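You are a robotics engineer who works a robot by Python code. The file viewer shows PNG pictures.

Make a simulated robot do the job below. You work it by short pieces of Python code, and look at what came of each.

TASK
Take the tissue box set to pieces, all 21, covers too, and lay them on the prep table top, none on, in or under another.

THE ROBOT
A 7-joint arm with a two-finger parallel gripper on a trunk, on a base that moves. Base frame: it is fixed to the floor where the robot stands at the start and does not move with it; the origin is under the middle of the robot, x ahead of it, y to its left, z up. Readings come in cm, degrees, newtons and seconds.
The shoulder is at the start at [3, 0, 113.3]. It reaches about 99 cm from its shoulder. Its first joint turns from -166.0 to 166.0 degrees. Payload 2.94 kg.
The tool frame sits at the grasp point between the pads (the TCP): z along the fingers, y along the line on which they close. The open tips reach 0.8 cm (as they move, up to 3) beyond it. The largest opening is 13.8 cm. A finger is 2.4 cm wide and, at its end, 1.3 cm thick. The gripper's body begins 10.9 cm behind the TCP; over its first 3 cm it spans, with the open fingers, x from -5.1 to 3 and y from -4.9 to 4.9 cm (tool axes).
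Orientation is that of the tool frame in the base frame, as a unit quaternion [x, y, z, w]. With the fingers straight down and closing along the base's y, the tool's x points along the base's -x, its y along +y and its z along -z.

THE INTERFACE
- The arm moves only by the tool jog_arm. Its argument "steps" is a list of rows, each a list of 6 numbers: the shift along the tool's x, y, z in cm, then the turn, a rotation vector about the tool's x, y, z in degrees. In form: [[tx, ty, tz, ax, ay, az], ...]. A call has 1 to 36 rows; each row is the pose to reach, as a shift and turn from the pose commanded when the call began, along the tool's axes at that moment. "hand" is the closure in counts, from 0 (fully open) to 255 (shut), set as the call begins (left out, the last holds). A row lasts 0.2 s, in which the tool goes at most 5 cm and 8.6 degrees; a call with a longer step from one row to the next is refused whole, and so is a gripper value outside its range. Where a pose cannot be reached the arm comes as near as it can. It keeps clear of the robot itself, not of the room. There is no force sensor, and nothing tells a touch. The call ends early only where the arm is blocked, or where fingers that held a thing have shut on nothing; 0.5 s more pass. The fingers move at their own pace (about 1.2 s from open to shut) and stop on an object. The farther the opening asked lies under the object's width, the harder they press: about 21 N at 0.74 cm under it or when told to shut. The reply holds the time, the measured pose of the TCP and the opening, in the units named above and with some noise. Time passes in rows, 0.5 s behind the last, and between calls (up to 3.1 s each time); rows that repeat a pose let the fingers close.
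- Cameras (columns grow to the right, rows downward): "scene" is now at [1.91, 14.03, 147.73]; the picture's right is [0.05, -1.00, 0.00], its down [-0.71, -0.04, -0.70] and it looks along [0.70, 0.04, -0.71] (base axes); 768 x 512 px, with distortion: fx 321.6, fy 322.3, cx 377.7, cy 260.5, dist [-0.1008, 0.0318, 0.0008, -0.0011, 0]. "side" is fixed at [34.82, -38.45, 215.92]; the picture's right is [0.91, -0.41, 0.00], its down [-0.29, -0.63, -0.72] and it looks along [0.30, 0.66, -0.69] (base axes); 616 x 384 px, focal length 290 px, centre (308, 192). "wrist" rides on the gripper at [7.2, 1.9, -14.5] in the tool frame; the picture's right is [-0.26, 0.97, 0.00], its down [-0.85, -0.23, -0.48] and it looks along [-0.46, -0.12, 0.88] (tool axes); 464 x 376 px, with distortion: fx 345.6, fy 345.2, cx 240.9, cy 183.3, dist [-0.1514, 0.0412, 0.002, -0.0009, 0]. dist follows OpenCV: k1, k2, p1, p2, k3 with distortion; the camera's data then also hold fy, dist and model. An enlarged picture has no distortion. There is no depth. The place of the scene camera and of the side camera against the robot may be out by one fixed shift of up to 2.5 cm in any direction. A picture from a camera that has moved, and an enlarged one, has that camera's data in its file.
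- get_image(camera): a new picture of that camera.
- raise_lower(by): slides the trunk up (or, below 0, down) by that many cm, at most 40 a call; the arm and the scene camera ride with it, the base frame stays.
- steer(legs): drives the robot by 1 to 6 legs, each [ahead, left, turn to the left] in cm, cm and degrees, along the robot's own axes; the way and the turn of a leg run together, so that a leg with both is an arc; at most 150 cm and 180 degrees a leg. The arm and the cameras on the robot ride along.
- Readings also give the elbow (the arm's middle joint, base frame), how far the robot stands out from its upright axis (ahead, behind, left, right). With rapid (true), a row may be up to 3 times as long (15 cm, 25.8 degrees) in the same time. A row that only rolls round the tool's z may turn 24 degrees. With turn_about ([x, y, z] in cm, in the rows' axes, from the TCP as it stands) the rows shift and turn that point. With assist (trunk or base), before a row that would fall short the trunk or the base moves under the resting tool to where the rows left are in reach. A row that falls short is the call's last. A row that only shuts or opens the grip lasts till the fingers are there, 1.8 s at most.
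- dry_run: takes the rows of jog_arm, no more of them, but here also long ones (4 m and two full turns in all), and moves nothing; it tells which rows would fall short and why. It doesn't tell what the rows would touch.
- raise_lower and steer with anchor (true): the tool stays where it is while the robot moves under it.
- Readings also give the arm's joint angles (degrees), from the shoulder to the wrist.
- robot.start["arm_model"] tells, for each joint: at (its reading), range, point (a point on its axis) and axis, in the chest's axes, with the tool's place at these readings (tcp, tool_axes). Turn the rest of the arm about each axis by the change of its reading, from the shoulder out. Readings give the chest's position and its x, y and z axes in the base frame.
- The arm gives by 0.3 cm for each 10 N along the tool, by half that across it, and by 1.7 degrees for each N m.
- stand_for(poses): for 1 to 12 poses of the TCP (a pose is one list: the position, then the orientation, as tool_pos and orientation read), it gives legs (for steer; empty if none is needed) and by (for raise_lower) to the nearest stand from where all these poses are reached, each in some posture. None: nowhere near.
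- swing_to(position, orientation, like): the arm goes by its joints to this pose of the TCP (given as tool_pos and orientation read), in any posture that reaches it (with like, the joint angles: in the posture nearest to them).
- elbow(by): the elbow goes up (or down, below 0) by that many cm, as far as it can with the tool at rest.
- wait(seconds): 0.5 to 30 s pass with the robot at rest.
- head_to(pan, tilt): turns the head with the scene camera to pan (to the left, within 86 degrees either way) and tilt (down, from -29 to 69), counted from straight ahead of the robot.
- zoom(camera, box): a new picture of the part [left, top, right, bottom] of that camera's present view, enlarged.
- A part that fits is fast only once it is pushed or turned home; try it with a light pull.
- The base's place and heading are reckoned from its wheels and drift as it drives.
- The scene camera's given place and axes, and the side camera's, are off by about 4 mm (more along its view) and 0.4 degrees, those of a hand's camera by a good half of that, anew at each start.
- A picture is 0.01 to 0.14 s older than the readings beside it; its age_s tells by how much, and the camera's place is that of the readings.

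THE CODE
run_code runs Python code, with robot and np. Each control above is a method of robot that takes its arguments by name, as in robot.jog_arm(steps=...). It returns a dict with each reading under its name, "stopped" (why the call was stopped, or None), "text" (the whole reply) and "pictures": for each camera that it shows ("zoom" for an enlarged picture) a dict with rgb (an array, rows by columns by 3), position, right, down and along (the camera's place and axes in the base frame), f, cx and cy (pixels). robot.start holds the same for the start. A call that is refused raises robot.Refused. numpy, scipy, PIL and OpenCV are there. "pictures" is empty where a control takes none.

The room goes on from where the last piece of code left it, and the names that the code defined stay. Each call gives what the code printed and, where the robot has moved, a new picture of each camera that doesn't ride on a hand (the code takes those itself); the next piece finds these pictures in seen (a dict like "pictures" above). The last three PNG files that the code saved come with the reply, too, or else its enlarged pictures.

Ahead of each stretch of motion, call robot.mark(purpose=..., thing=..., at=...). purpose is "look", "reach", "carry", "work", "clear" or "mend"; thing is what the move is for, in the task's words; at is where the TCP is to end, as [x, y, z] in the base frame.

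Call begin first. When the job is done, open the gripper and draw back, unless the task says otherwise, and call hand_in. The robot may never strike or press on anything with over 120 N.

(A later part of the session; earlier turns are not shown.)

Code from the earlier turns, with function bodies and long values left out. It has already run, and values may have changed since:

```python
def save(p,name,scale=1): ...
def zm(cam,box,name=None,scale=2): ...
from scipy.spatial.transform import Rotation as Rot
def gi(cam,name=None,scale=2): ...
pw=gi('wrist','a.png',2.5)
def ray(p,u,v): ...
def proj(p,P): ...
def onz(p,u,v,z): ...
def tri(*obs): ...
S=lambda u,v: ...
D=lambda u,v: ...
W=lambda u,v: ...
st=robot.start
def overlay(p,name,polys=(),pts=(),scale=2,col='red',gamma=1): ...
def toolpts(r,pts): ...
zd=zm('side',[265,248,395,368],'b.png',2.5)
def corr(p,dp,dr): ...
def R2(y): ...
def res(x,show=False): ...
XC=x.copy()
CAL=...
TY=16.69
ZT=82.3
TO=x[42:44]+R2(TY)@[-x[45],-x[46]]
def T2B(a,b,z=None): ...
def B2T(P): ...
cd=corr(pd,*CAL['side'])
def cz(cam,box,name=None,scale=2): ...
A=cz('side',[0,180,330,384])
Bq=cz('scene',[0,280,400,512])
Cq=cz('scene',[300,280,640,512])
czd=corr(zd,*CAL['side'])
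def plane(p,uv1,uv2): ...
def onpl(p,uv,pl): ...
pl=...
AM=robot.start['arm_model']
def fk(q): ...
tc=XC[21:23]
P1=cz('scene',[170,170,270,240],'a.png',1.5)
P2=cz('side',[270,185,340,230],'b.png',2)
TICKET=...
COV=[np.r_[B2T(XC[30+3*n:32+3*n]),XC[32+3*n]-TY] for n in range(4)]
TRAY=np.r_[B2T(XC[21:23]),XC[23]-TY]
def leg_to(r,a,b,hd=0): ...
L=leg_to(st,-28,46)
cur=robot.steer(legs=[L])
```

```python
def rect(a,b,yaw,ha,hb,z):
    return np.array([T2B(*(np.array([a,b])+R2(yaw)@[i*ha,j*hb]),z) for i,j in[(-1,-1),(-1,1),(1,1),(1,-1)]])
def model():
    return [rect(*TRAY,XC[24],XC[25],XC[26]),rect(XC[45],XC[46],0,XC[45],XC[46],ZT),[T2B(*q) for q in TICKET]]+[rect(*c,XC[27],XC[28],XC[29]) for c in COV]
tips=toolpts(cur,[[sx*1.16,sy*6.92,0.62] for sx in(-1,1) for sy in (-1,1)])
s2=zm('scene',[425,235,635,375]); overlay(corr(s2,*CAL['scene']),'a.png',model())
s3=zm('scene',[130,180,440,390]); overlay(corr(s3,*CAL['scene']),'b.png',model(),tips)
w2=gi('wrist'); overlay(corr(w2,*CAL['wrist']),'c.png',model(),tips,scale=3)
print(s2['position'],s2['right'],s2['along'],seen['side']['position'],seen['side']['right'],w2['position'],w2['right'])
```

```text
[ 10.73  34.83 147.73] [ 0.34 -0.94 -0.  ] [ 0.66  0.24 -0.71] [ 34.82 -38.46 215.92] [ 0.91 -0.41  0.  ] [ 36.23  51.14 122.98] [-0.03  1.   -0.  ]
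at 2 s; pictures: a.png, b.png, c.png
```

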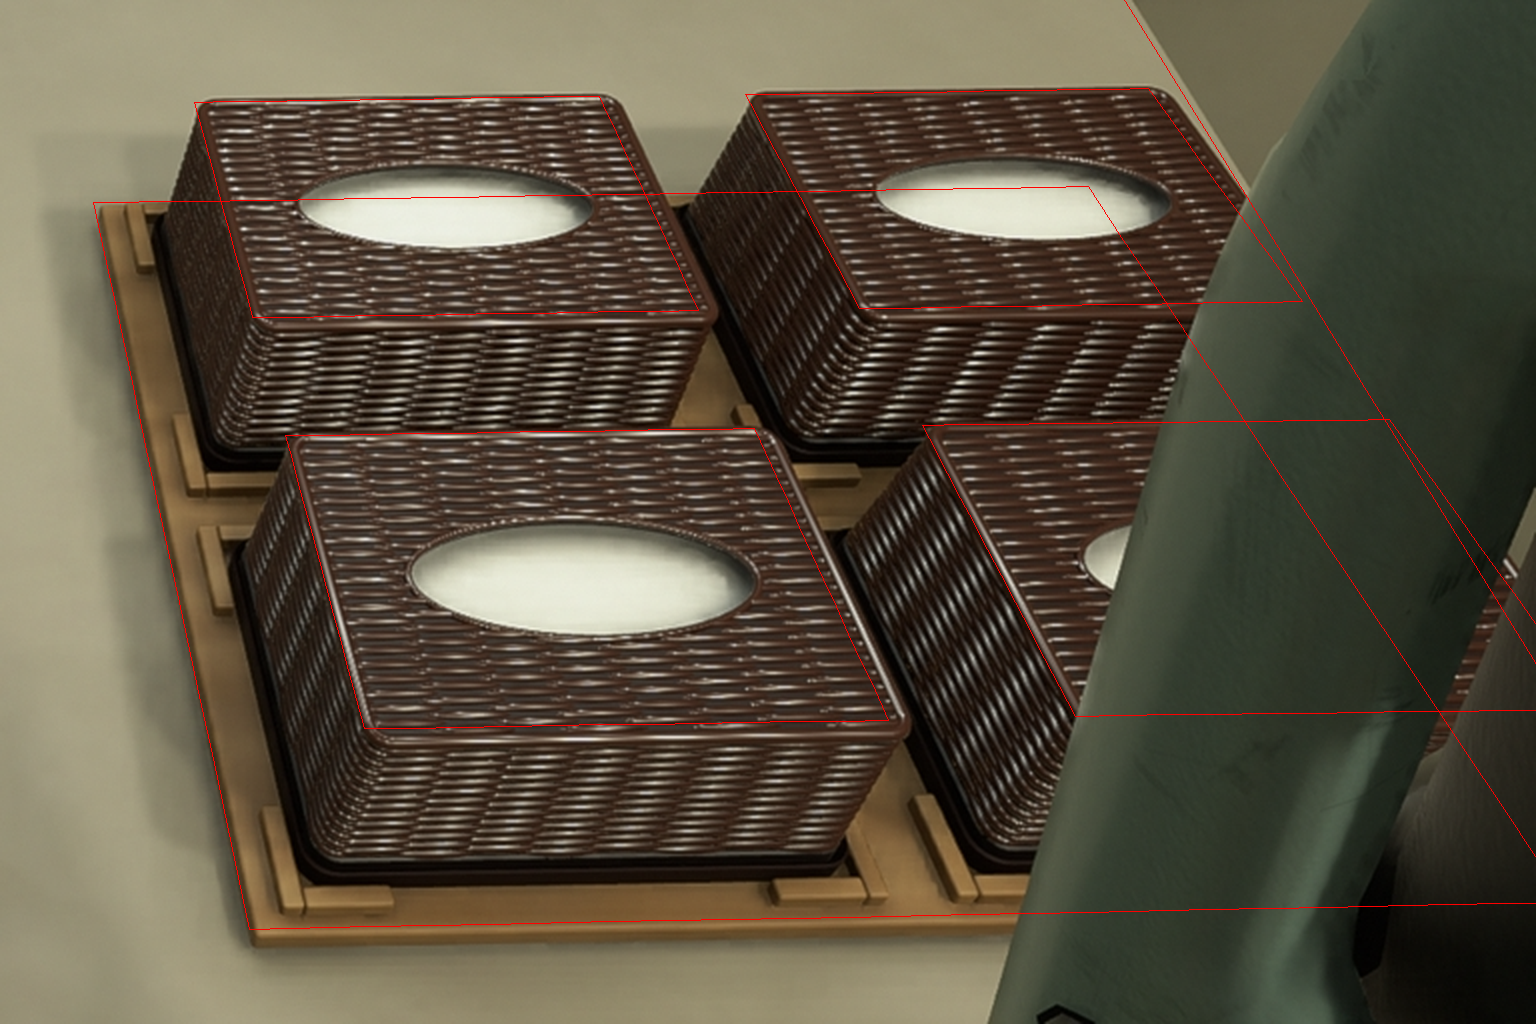

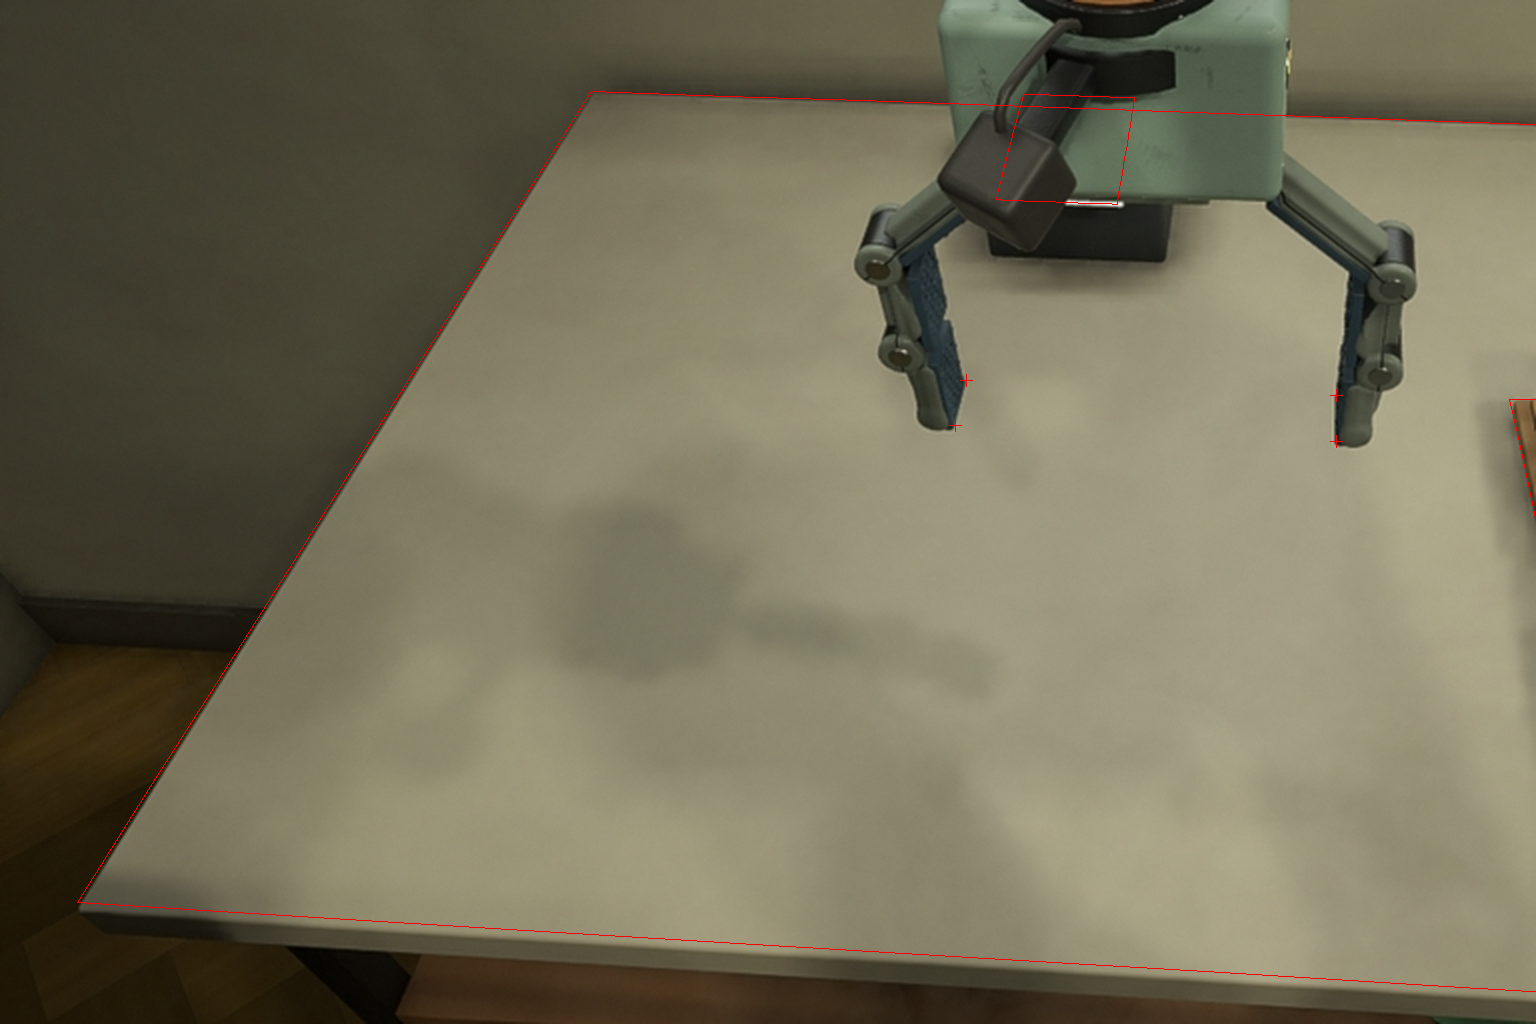

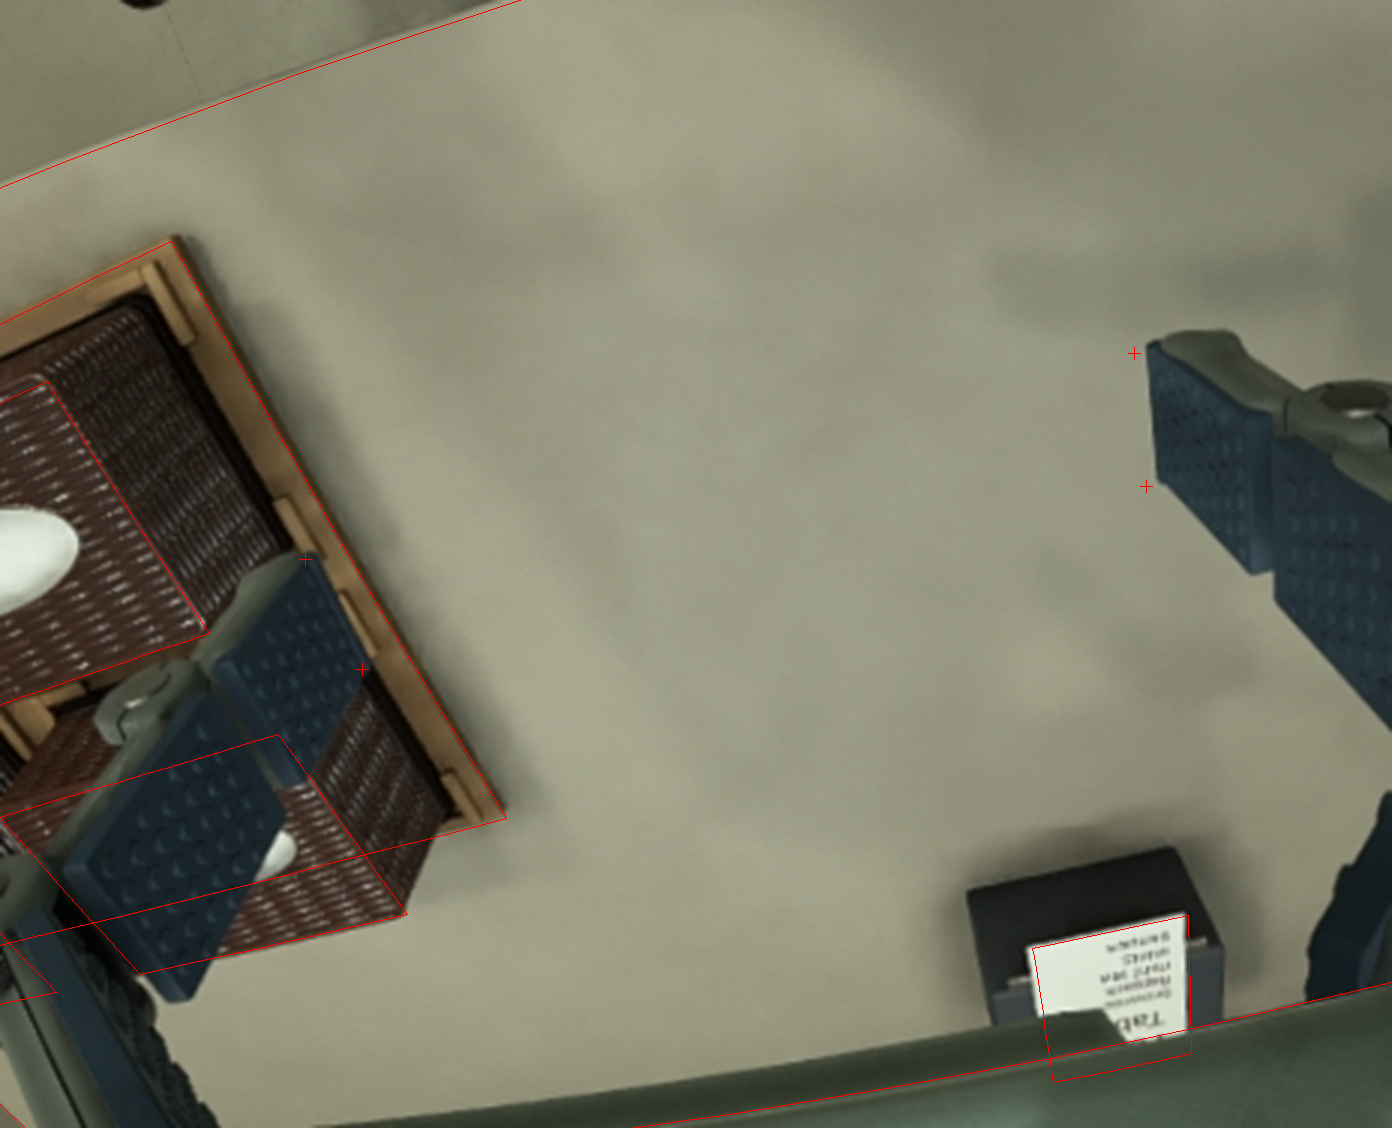

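```python
rs=[robot.get_image(camera='wrist') for _ in range(6)]
print(rs[0].keys())
for r in rs: print(r.get('tool_pos'),r.get('orientation'),r['pictures']['wrist']['position'],np.array(r['pictures']['wrist']['right'])*100)
R0=Rot.from_quat([0,1,0,0])
def ori(psi,tilt): return Rot.from_euler('z',psi+TY,degrees=True)*Rot.from_euler('y',-tilt,degrees=True)*R0
def pose5(r):
    e=(Rot.from_quat(r['orientation'])*R0.inv()).as_euler('ZYX',degrees=True)
    return np.r_[B2T(r['tool_pos']),e[0]-TY,-e[1]],e[2]
def path(wps,rad=5,v=4.2,w=7.5,acc=1.3,vend=0.5):
    W=np.array(wps,float); pts=[W[0]]
    rad=np.broadcast_to(rad,(max(len(W)-2,0),))
    for i in range(1,len(W)-1):
        d0=W[i-1]-W[i]; d1=W[i+1]-W[i]; n0=np.linalg.norm(d0[:3])+1e-9; n1=np.linalg.norm(d1[:3])+1e-9
        f0=min(rad[i-1]/n0,1 if i==1 else .5); f1=min(rad[i-1]/n1,1 if i==len(W)-2 else .5)
        A=W[i]+d0*f0; B=W[i]+d1*f1
        for t in np.linspace(0,1,21): pts.append((1-t)**2*A+2*t*(1-t)*W[i]+t*t*B)
    pts.append(W[-1]); P=np.array(pts); d=np.diff(P,axis=0)
    ds=((np.linalg.norm(d[:,:3],axis=1))**4+(np.linalg.norm(d[:,3:],axis=1)*v/w)**4)**.25+1e-9
    s=np.r_[0,np.cumsum(ds)]; g=np.linspace(0,s[-1],600)
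    sp=np.minimum(v,np.minimum(np.sqrt(.5**2+2*acc*g),np.sqrt(vend**2+2*acc*.7*(s[-1]-g))))
    t=np.r_[0,np.cumsum(np.diff(g)/(.5*(sp[1:]+sp[:-1])))]; n=int(np.ceil(t[-1]))
    si=np.interp(np.linspace(0,t[-1],n+1)[1:],t,g)
    return np.stack([np.interp(si,s,P[:,k]) for k in range(5)],1)
def rows_for(P,p0,Rc):
    return [[float(q) for q in np.r_[Rc.inv().apply(T2B(*p[:3])-p0),(Rc.inv()*ori(p[3],p[4])).as_rotvec(degrees=True)]] for p in P]
def dry(P):
    return robot.dry_run(steps=rows_for(P,np.array(cur['tool_pos']),Rot.from_quat(cur['orientation'])))['text']
print(pose5(cur))
print(dry([[28.7,38.5,97,-85,35],[28.7,38.5,89.5,-85,35],[28.7,38.5,100,-85,35],[48,9,100,0,35],[48,9,88,0,35]]))
```

```text
dict_keys(['stopped', 'text', 'taken', 'pictures'])
None None [ 36.23  51.14 122.98] [-3.11 99.95 -0.15]
None None [ 36.23  51.14 122.98] [-3.11 99.95 -0.15]
None None [ 36.23  51.14 122.98] [-3.11 99.95 -0.15]
None None [ 36.23  51.14 122.98] [-3.11 99.95 -0.15]
None None [ 36.23  51.14 122.98] [-3.11 99.95 -0.15]
None None [ 36.23  51.14 122.98] [-3.11 99.95 -0.15]
(array([  9.86,  66.54, 108.47,   0.22,  -0.11]), np.float64(0.016849524912497534))
every row is in reach
at 2 s; pictures: scene, side
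```

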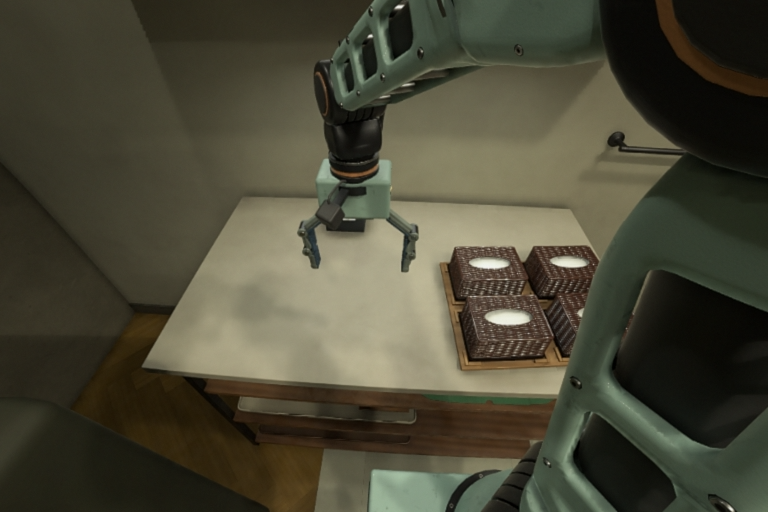

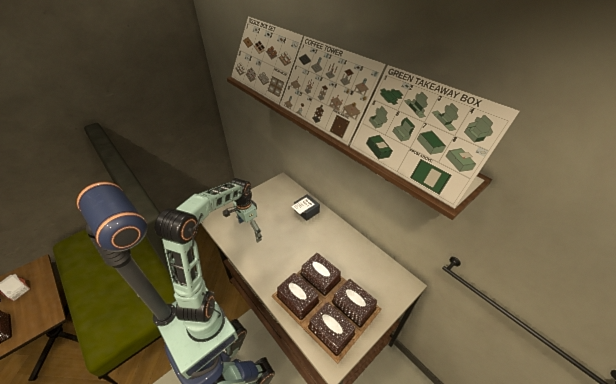

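```python
CAMT=np.array([7.15,1.86,-14.52]); CAMR=R0.as_matrix().T@np.stack([pw['right'],pw['down'],pw['along']],1)
def tool_from(p):
    Rt=Rot.from_matrix(np.stack([p['right'],p['down'],p['along']],1)@CAMR.T); return np.array(p['position'])-Rt.apply(CAMT),Rt
def meas():
    p,Rt=tool_from(gi('wrist')); return dict(tool_pos=p,orientation=Rt.as_quat())
m=meas(); CMD=[m['tool_pos'],Rot.from_quat(m['orientation'])]; HERE=pose5(m)[0]
LOG=[]
def report(r):
    global cur; cur=r; m=meas(); q,roll=pose5(m); LOG.append((r['tool_pos'],m))
    print('t',r['clock'],'at',q,'err',q-HERE,'roll %.2f'%roll,'w',r['grip_width'],'q',np.round(r['joint angles']).astype(int),'STOP '+str(r['stopped']) if r['stopped'] else '')
    if r['stopped']: print(r['text']); raise RuntimeError(r['stopped'])
def go(wps,hand=None,**kw):
    global CMD,HERE
    P=path([HERE]+[np.array(w,float) for w in wps],**kw); assert len(P)<=36,len(P)
    rows=rows_for(P,*CMD); t=robot.dry_run(steps=rows)['text']
    assert 'every row is in reach' in t,t
    r=robot.jog_arm(steps=rows,**({} if hand is None else {'hand':int(hand)}))
    HERE=P[-1].copy(); CMD=[T2B(*HERE[:3]),ori(*HERE[3:])]; report(r); return r
def grip(h):
    r=robot.jog_arm(steps=[[0,0,0,0,0,0]],hand=int(h)); report(r); return r
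def mark(pur,thing,p): robot.mark(purpose=pur,thing=thing,at=[round(float(v),2) for v in T2B(*p[:3])])
def up(p,z): q=np.array(p,float); q[2]=z; return q
def gpose(a,b,z,psi,tilt,off):
    # pose whose point 'off' cm along the fingers lies at (a,b,z)
    d=np.r_[R2(psi)@[np.sin(np.radians(tilt)),0],-np.cos(np.radians(tilt))]
    return np.r_[np.array([a,b,z])-off*d,psi,tilt]
PSI=TRAY[2]-90
G=gpose(COV[3][0]-.15,COV[3][1]-.1,88.7,PSI,35,.45)
mark('reach','cover',G)
go([up(G,101),up(G,94.5)],rad=5)
w3=gi('wrist'); overlay(corr(w3,*CAL['wrist']),'a.png',model(),scale=3)
d3=zm('side',[300,250,410,340]); overlay(corr(d3,*CAL['side']),'b.png',model(),scale=2)
```

```text
t 7.0 at [ 30.41  16.59  94.46 -85.21  35.13] err [ 0.16 -0.12 -0.04  0.05  0.13] roll 0.08 w 13.77 q [-12  52 -42  87  -2  38  74]
at 7 s; pictures: scene, side, a.png, b.png
```

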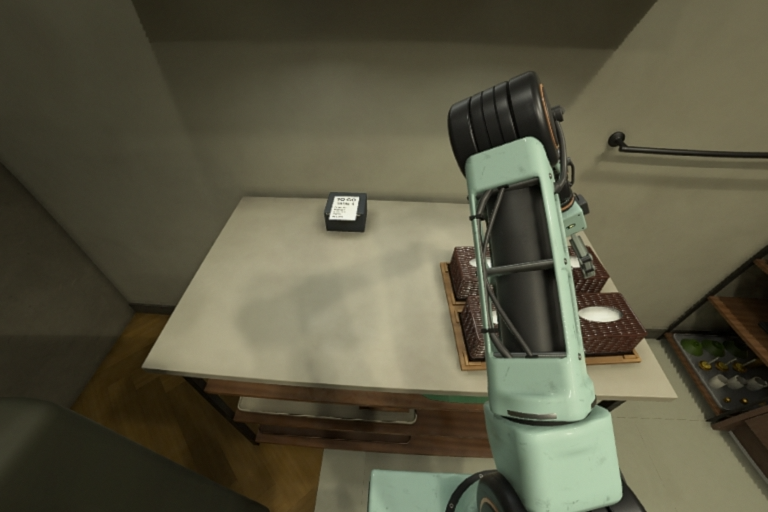

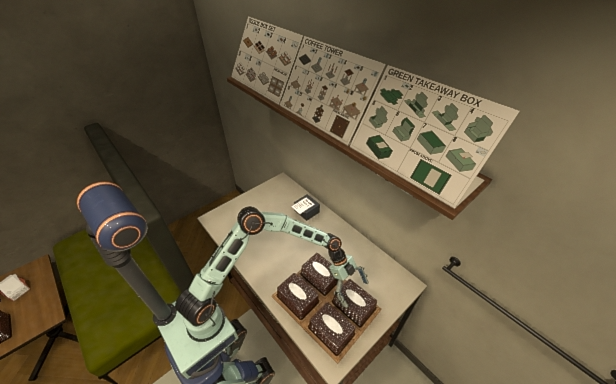

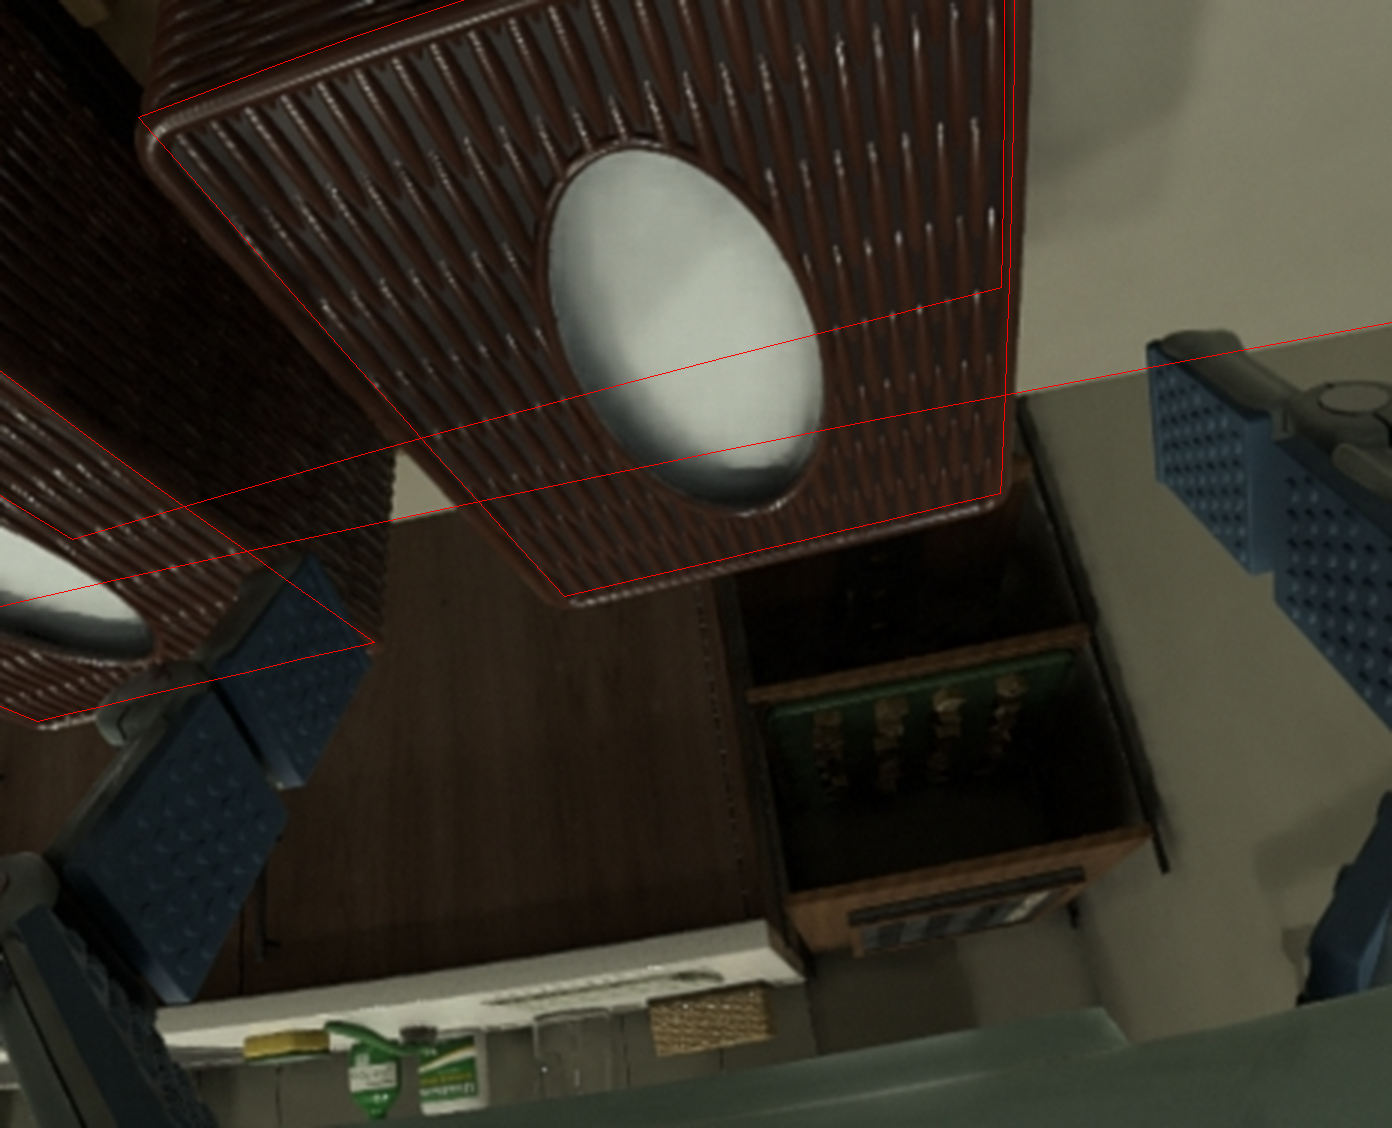

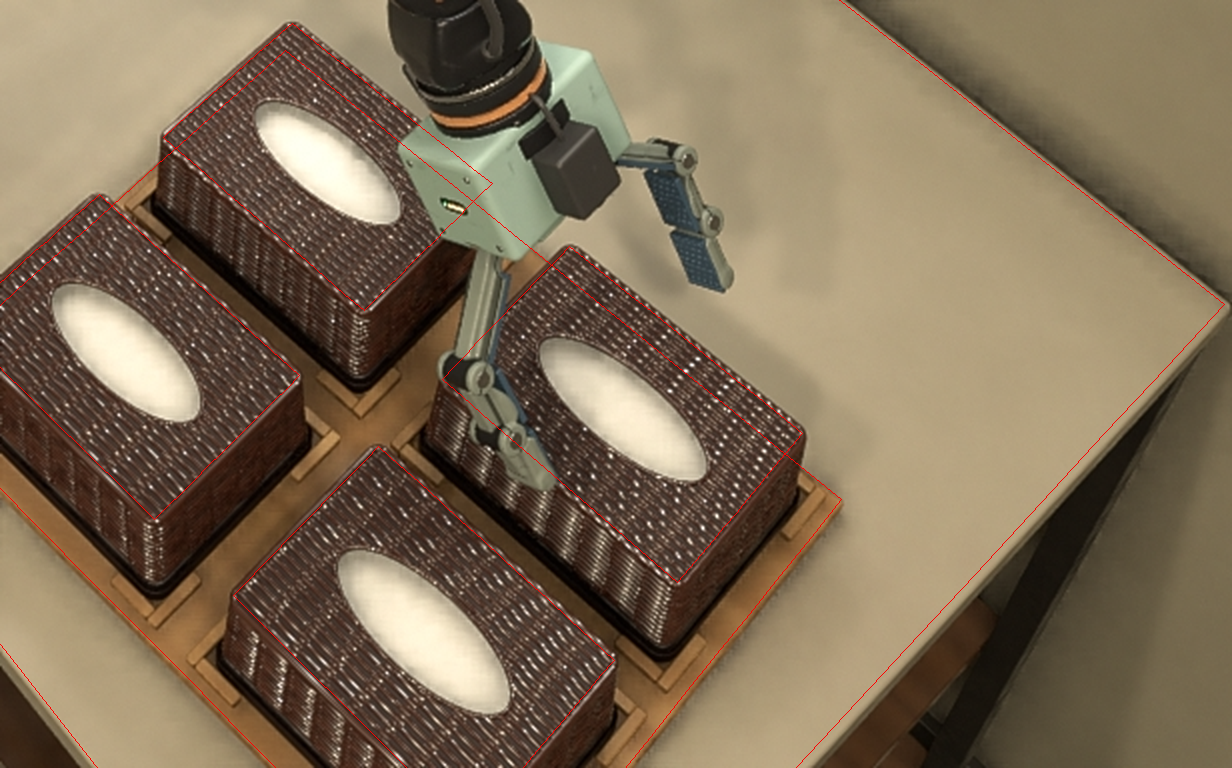

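```python
go([G]); grip(255)
w4=gi('wrist'); overlay(corr(w4,*CAL['wrist']),'a.png',model(),scale=2,gamma=.7)
Pl=gpose(49,8.7,87.2,0,35,.45)
mark('carry','cover',Pl)
go([up(G,G[2]+2.5)],acc=.6)
zm('side',[310,265,400,335],'b.png',2); zm('scene',[510,210,630,310],'c.png',1.5)
```

```text
t 8.4 at [ 30.35  16.74  88.96 -85.3   35.04] err [ 0.11  0.03 -0.11 -0.04  0.04] roll 0.18 w 13.77 q [-12  57 -41  87  -1  33  76] 
t 9.5 at [ 30.38  16.74  88.97 -85.26  35.04] err [ 0.13  0.03 -0.1   0.    0.04] roll 0.11 w 11.85 q [-12  57 -41  87  -1  33  76] 
t 10.7 at [ 30.45  16.62  91.48 -85.17  35.05] err [ 0.2  -0.09 -0.09  0.09  0.05] roll 0.02 w 11.85 q [-12  54 -42  87  -2  35  75]
at 11 s; pictures: scene, side, a.png, b.png, c.png
```

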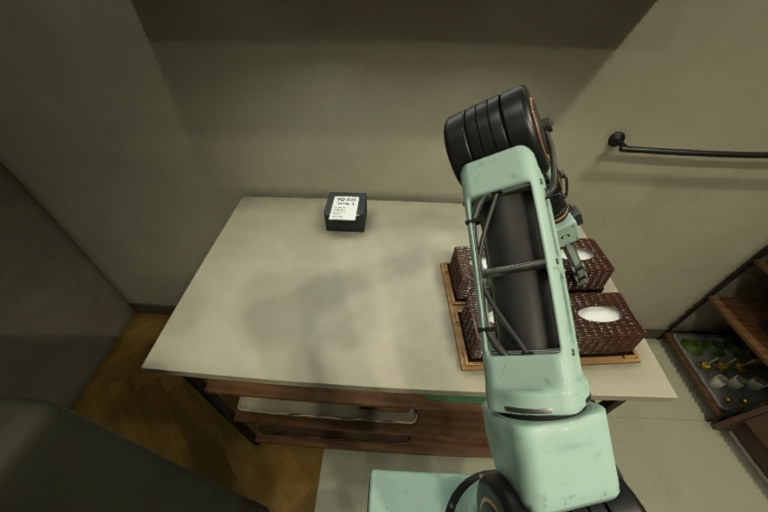

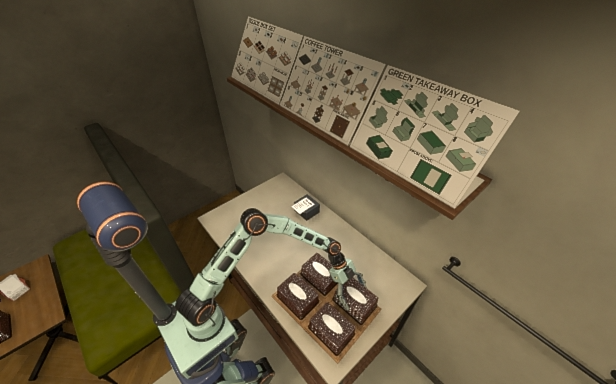

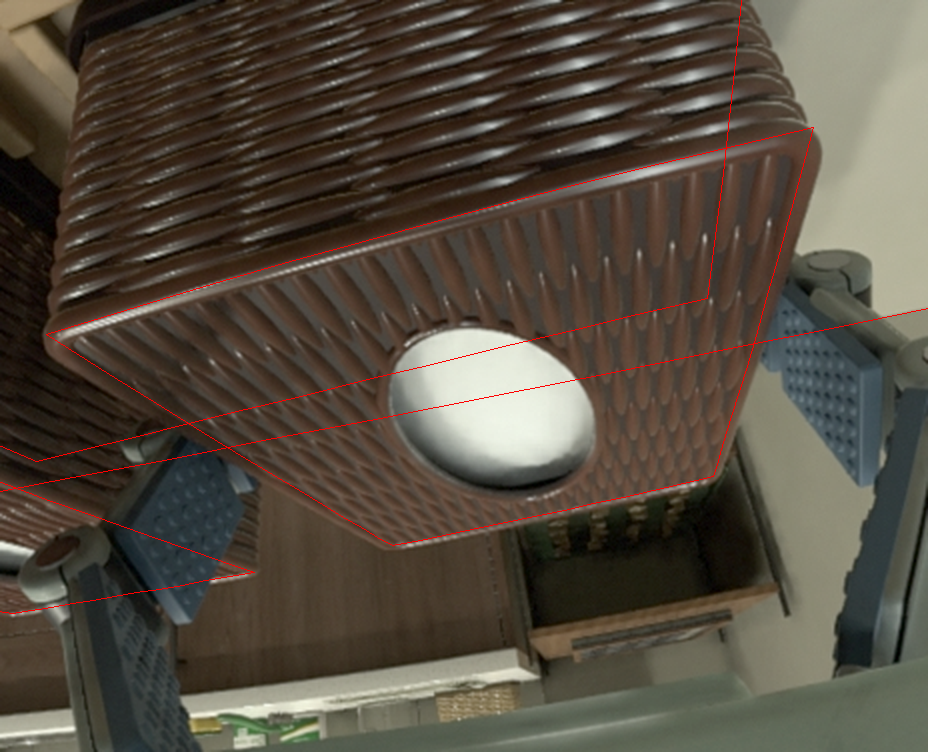

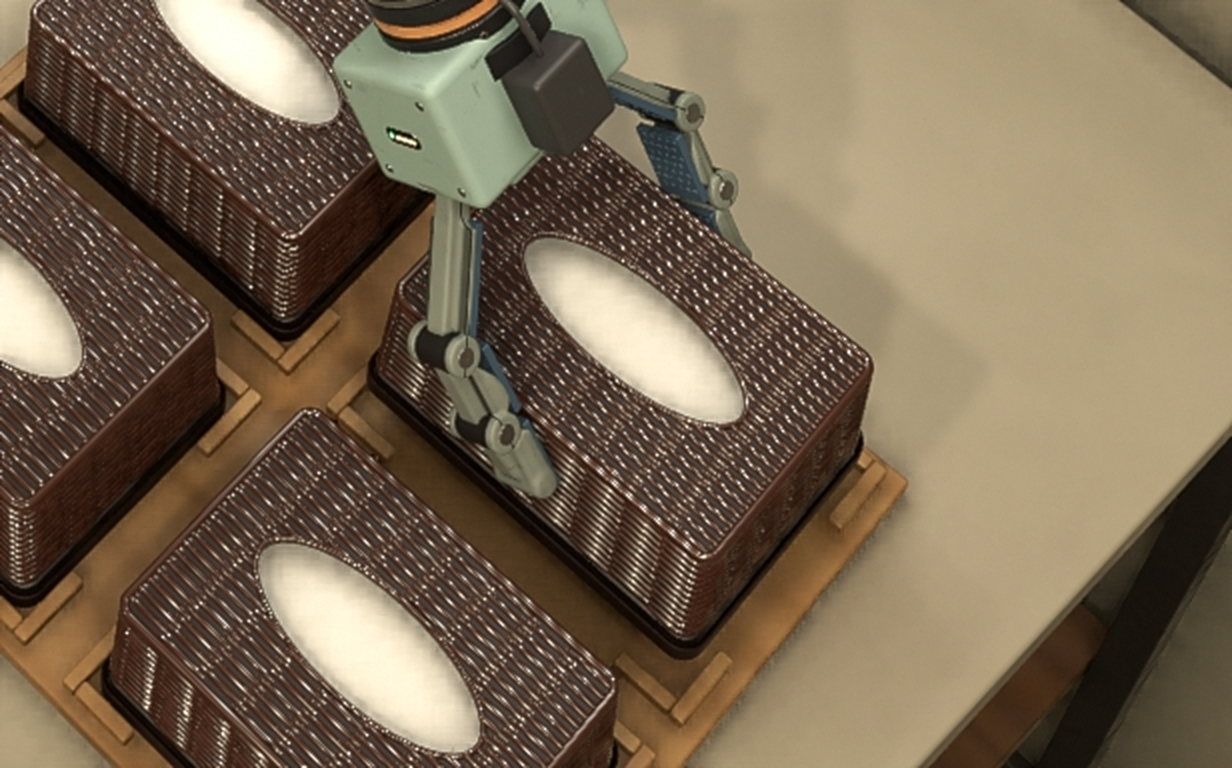

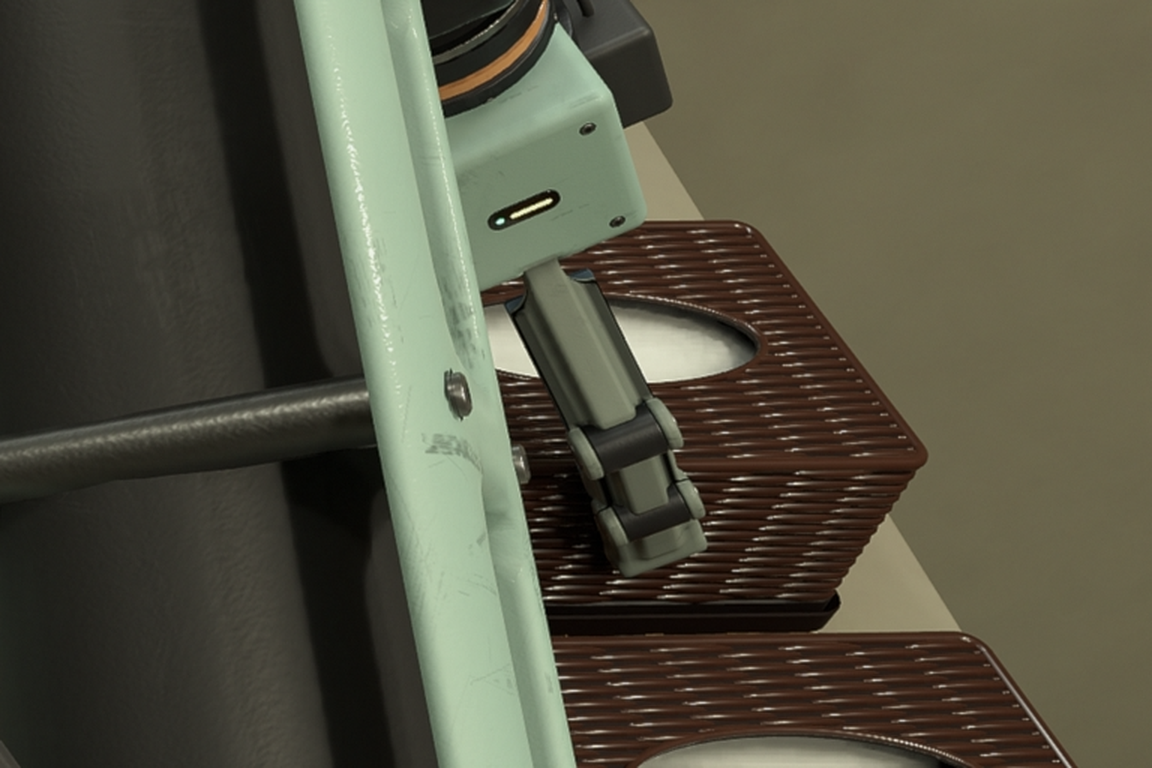

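```python
w5=gi('wrist'); overlay(w5,'a.png',scale=2,gamma=.55)
overlay(zm('side',[335,290,395,330]),'b.png',scale=2,gamma=.5); overlay(zm('scene',[560,260,620,300]),'c.png',scale=1.5,gamma=.5)
```

```text
at 11 s; pictures: a.png, b.png, c.png
```

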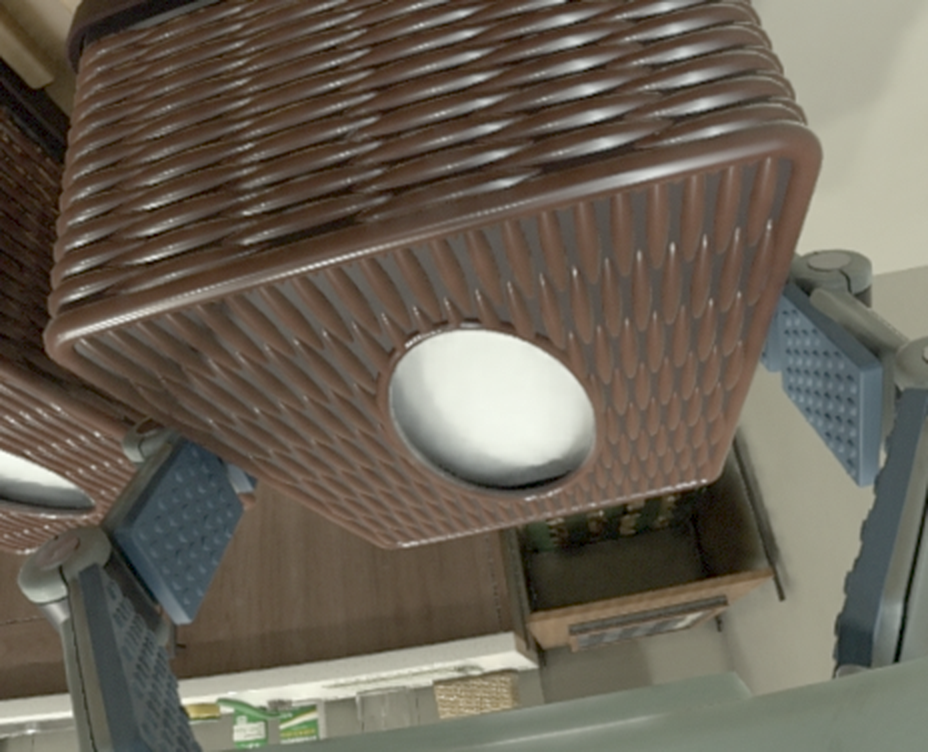

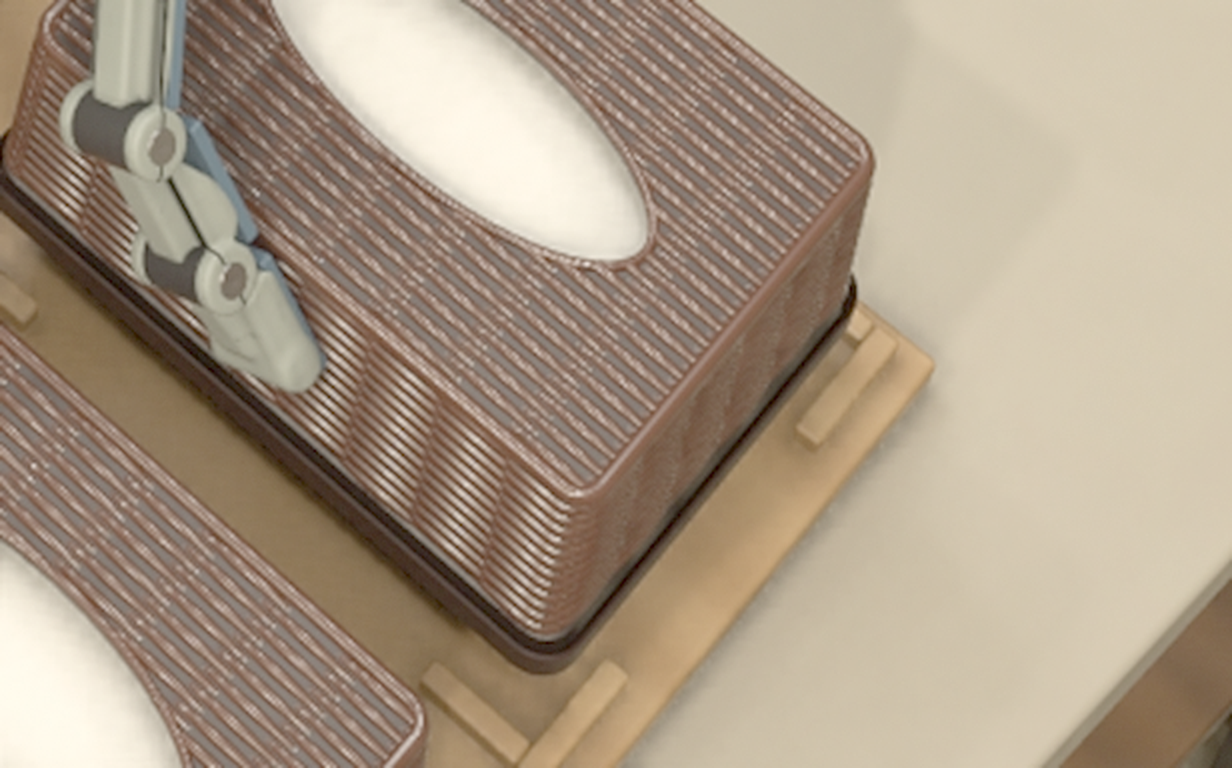

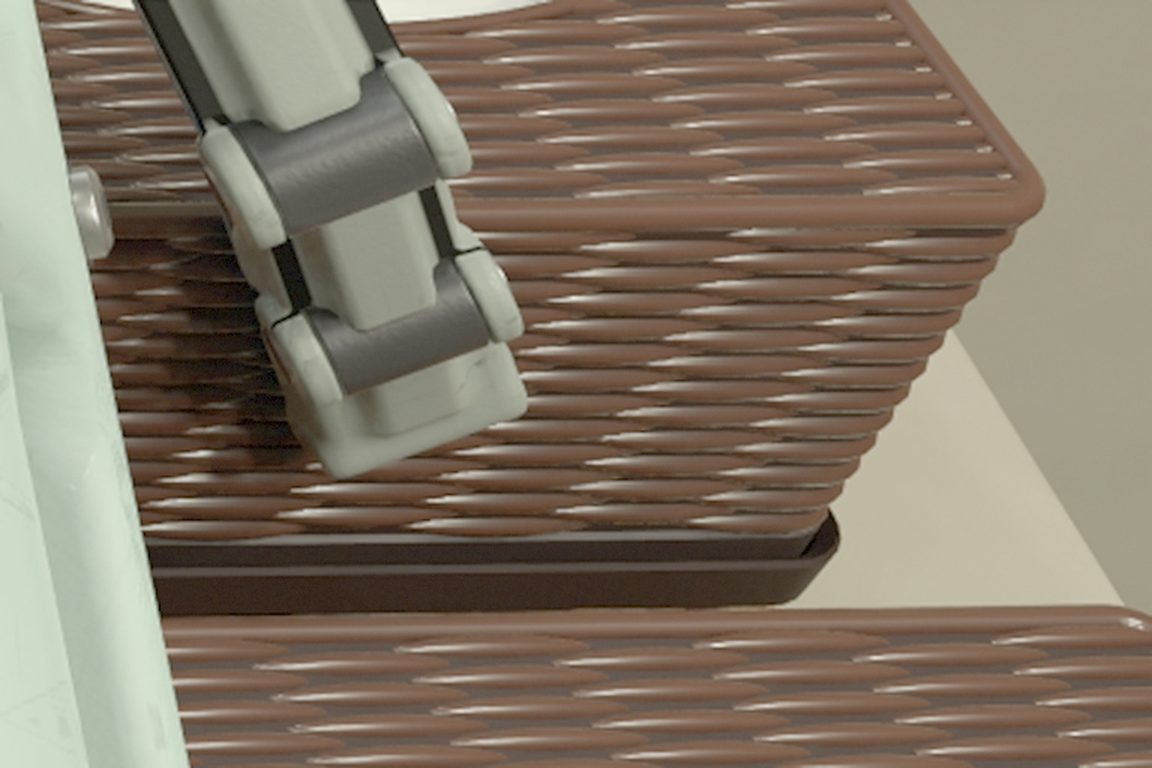

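```python
w6=cz('wrist',[170,140,320,262]); overlay(w6,'a.png',scale=2.5,gamma=.6)
w7=cz('wrist',[0,0,150,122]); overlay(w7,'b.png',scale=2,gamma=.45)
c3=corr(w3,*CAL['wrist'])
def loc(P,c): q=B2T(P); return np.r_[R2(-c[2])@(q[:2]-c[:2]),q[2]]
for uv in [(630,149),(565,190),(549,260),(575,380),(640,465),(745,512),(800,480),(822,390),(795,260),(720,175)]:
    print(loc(onz(c3,uv[0]/3,uv[1]/3,91.0),COV[3]))
print('outer',[loc(onz(c3,u/3,v/3,90.8),COV[3]) for u,v in[(397,452),(457,508),(1030,50),(1018,390)]])
```

```text
[ 0.13  4.96 91.  ]
[-0.92  4.59 91.  ]
[-1.6   3.38 91.  ]
[-2.22  0.47 91.  ]
[-1.96 -2.65 91.  ]
[-0.39 -5.53 91.  ]
[ 0.97 -4.73 91.  ]
[ 1.86 -1.68 91.  ]
[ 1.92  1.97 91.  ]
[ 1.18  4.08 91.  ]
outer [array([-6.08, -0.44, 90.8 ]), array([-5.96, -2.82, 90.8 ]), array([ 5.65,  4.69, 90.8 ]), array([ 5.7 , -3.62, 90.8 ])]
at 11 s; pictures: a.png, b.png
```

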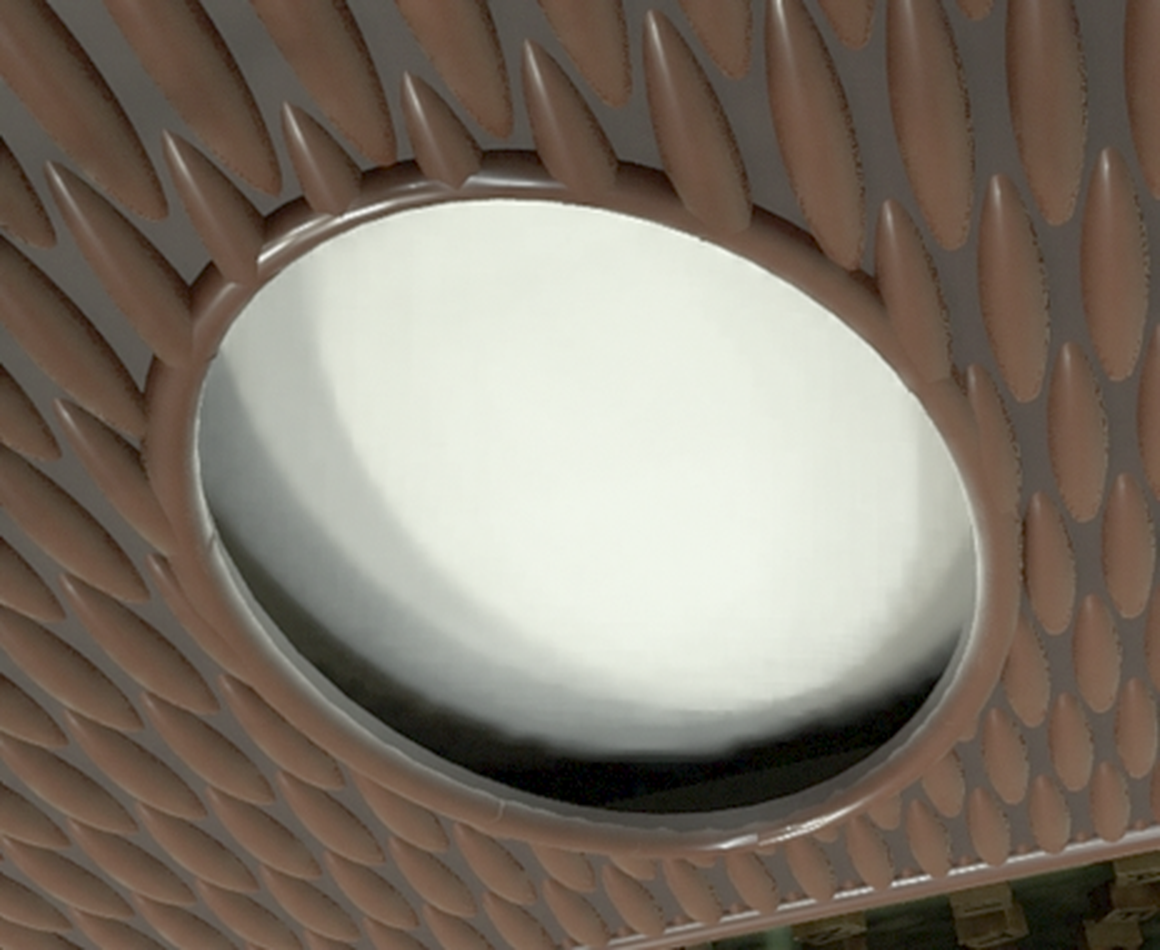

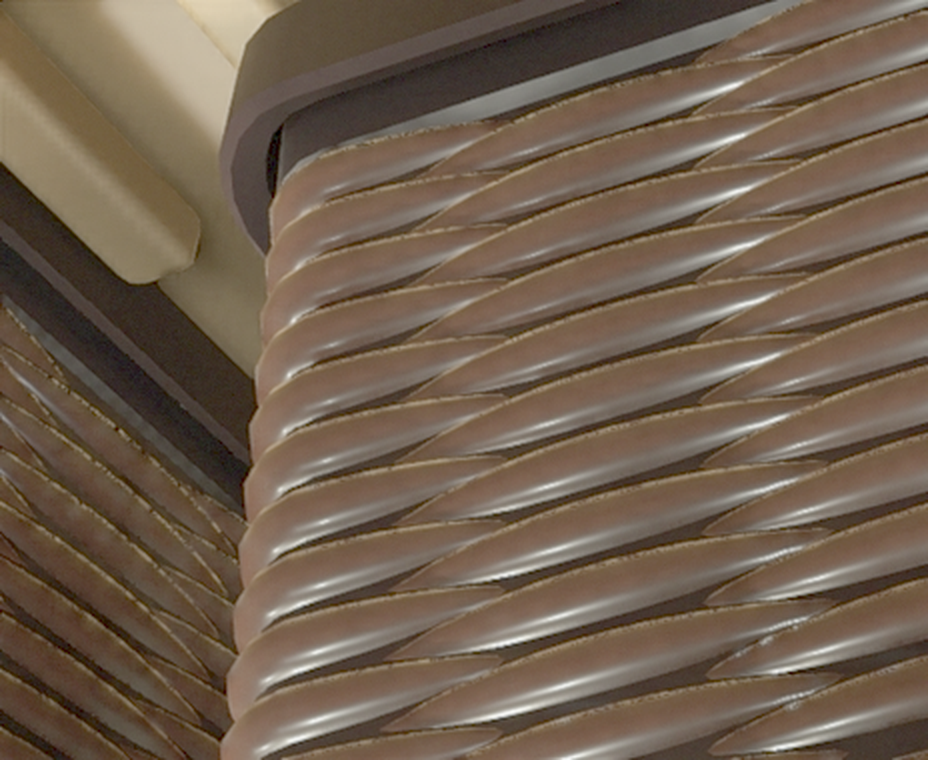

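```python
for uv in [(610,803),(800,752),(945,703)]:
    print([loc(onz(w6,uv[0]/2.5,uv[1]/2.5,93.5-d),COV[3]) for d in (0.6,0.8,1.0)])
def ori(psi,tilt,roll=0): return Rot.from_euler('ZXY',[psi+TY,roll,-tilt],degrees=True)*R0
def pose6(r):
    e=(Rot.from_quat(r['orientation'])*R0.inv()).as_euler('ZXY',degrees=True)
    return np.r_[B2T(r['tool_pos']),e[0]-TY,-e[2],e[1]]
def p6(w): w=np.array(w,float); return w if len(w)==6 else np.r_[w,0]
def rows_for(P,p0,Rc):
    return [[float(q) for q in np.r_[Rc.inv().apply(T2B(*p[:3])-p0),(Rc.inv()*ori(*p[3:])).as_rotvec(degrees=True)]] for p in P]
HERE=p6(HERE)
def report(r):
    global cur,ACT; cur=r; m=meas(); ACT=pose6(m)
    print('t',r['clock'],'at',ACT,'err',ACT-HERE,'w',r['grip_width'],'q',np.round(r['joint angles']).astype(int))
    if r['stopped']: print(r['text']); raise RuntimeError(r['stopped'])
def run(P,hand=None):
    global CMD,HERE
    assert len(P)<=36,len(P)
    rows=rows_for(P,*CMD); t=robot.dry_run(steps=rows)['text']
    assert 'every row is in reach' in t,t
    r=robot.jog_arm(steps=rows,**({} if hand is None else {'hand':int(hand)}))
    HERE=np.array(P[-1],float); CMD=[T2B(*HERE[:3]),ori(*HERE[3:])]; report(r); return r
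def go(wps,hand=None,**kw): return run(path([HERE]+[p6(w) for w in wps],**kw),hand)
def tpose(P,ang,pt):
    # pose that puts tool point pt at table point P
    d=ori(*ang).apply(pt); return np.r_[np.array(P)-np.r_[R2(-TY)@d[:2],d[2]],ang]
def inbox(c,da,db,z): return np.r_[c[:2]+R2(c[2])@[da,db],z]
mark('mend','cover',G)
go([G],acc=.6); grip(0)
C=COV[3]+[-.1,-.25,0]
H=tpose(inbox(C,0,0,94.5),[PSI,0,14],[0,3.25,2.8])
mark('reach','cover',up(H,92.3))
go([up(G,94.5)])
go([H],hand=133)
wa=gi('wrist'); overlay(wa,'a.png',scale=3,gamma=.7)
zm('side',[310,255,400,325],'b.png',2)
```

```text
[array([-1.13, -5.6 , 92.9 ]), array([-1.23, -6.24, 92.7 ]), array([-1.32, -6.89, 92.5 ])]
[array([ 0.44, -5.34, 92.9 ]), array([ 0.39, -5.98, 92.7 ]), array([ 0.35, -6.62, 92.5 ])]
[array([ 1.61, -4.91, 92.9 ]), array([ 1.6 , -5.54, 92.7 ]), array([ 1.6 , -6.16, 92.5 ])]
Traceback (most recent call last):
  File "code18", line 28, in <module>
    go([G],acc=.6); grip(0)
    ~~^^^^^^^^^^^^
  File "code18", line 22, in go
    def go(wps,hand=None,**kw): return run(path([HERE]+[p6(w) for w in wps],**kw),hand)
                                       ~~~^^^^^^^^^^^^^^^^^^^^^^^^^^^^^^^^^^^^^^^^^^^^^
  File "code18", line 21, in run
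    HERE=np.array(P[-1],float); CMD=[T2B(*HERE[:3]),ori(*HERE[3:])]; report(r); return r
                                                                     ~~~~~~^^^
  File "code18", line 13, in report
    print('t',r['clock'],'at',ACT,'err',ACT-HERE,'w',r['grip_width'],'q',np.round(r['joint angles']).astype(int))
                                        ~~~^~~~~
ValueError: operands could not be broadcast together with shapes (6,) (5,)
at 12 s; pictures: scene, side
```

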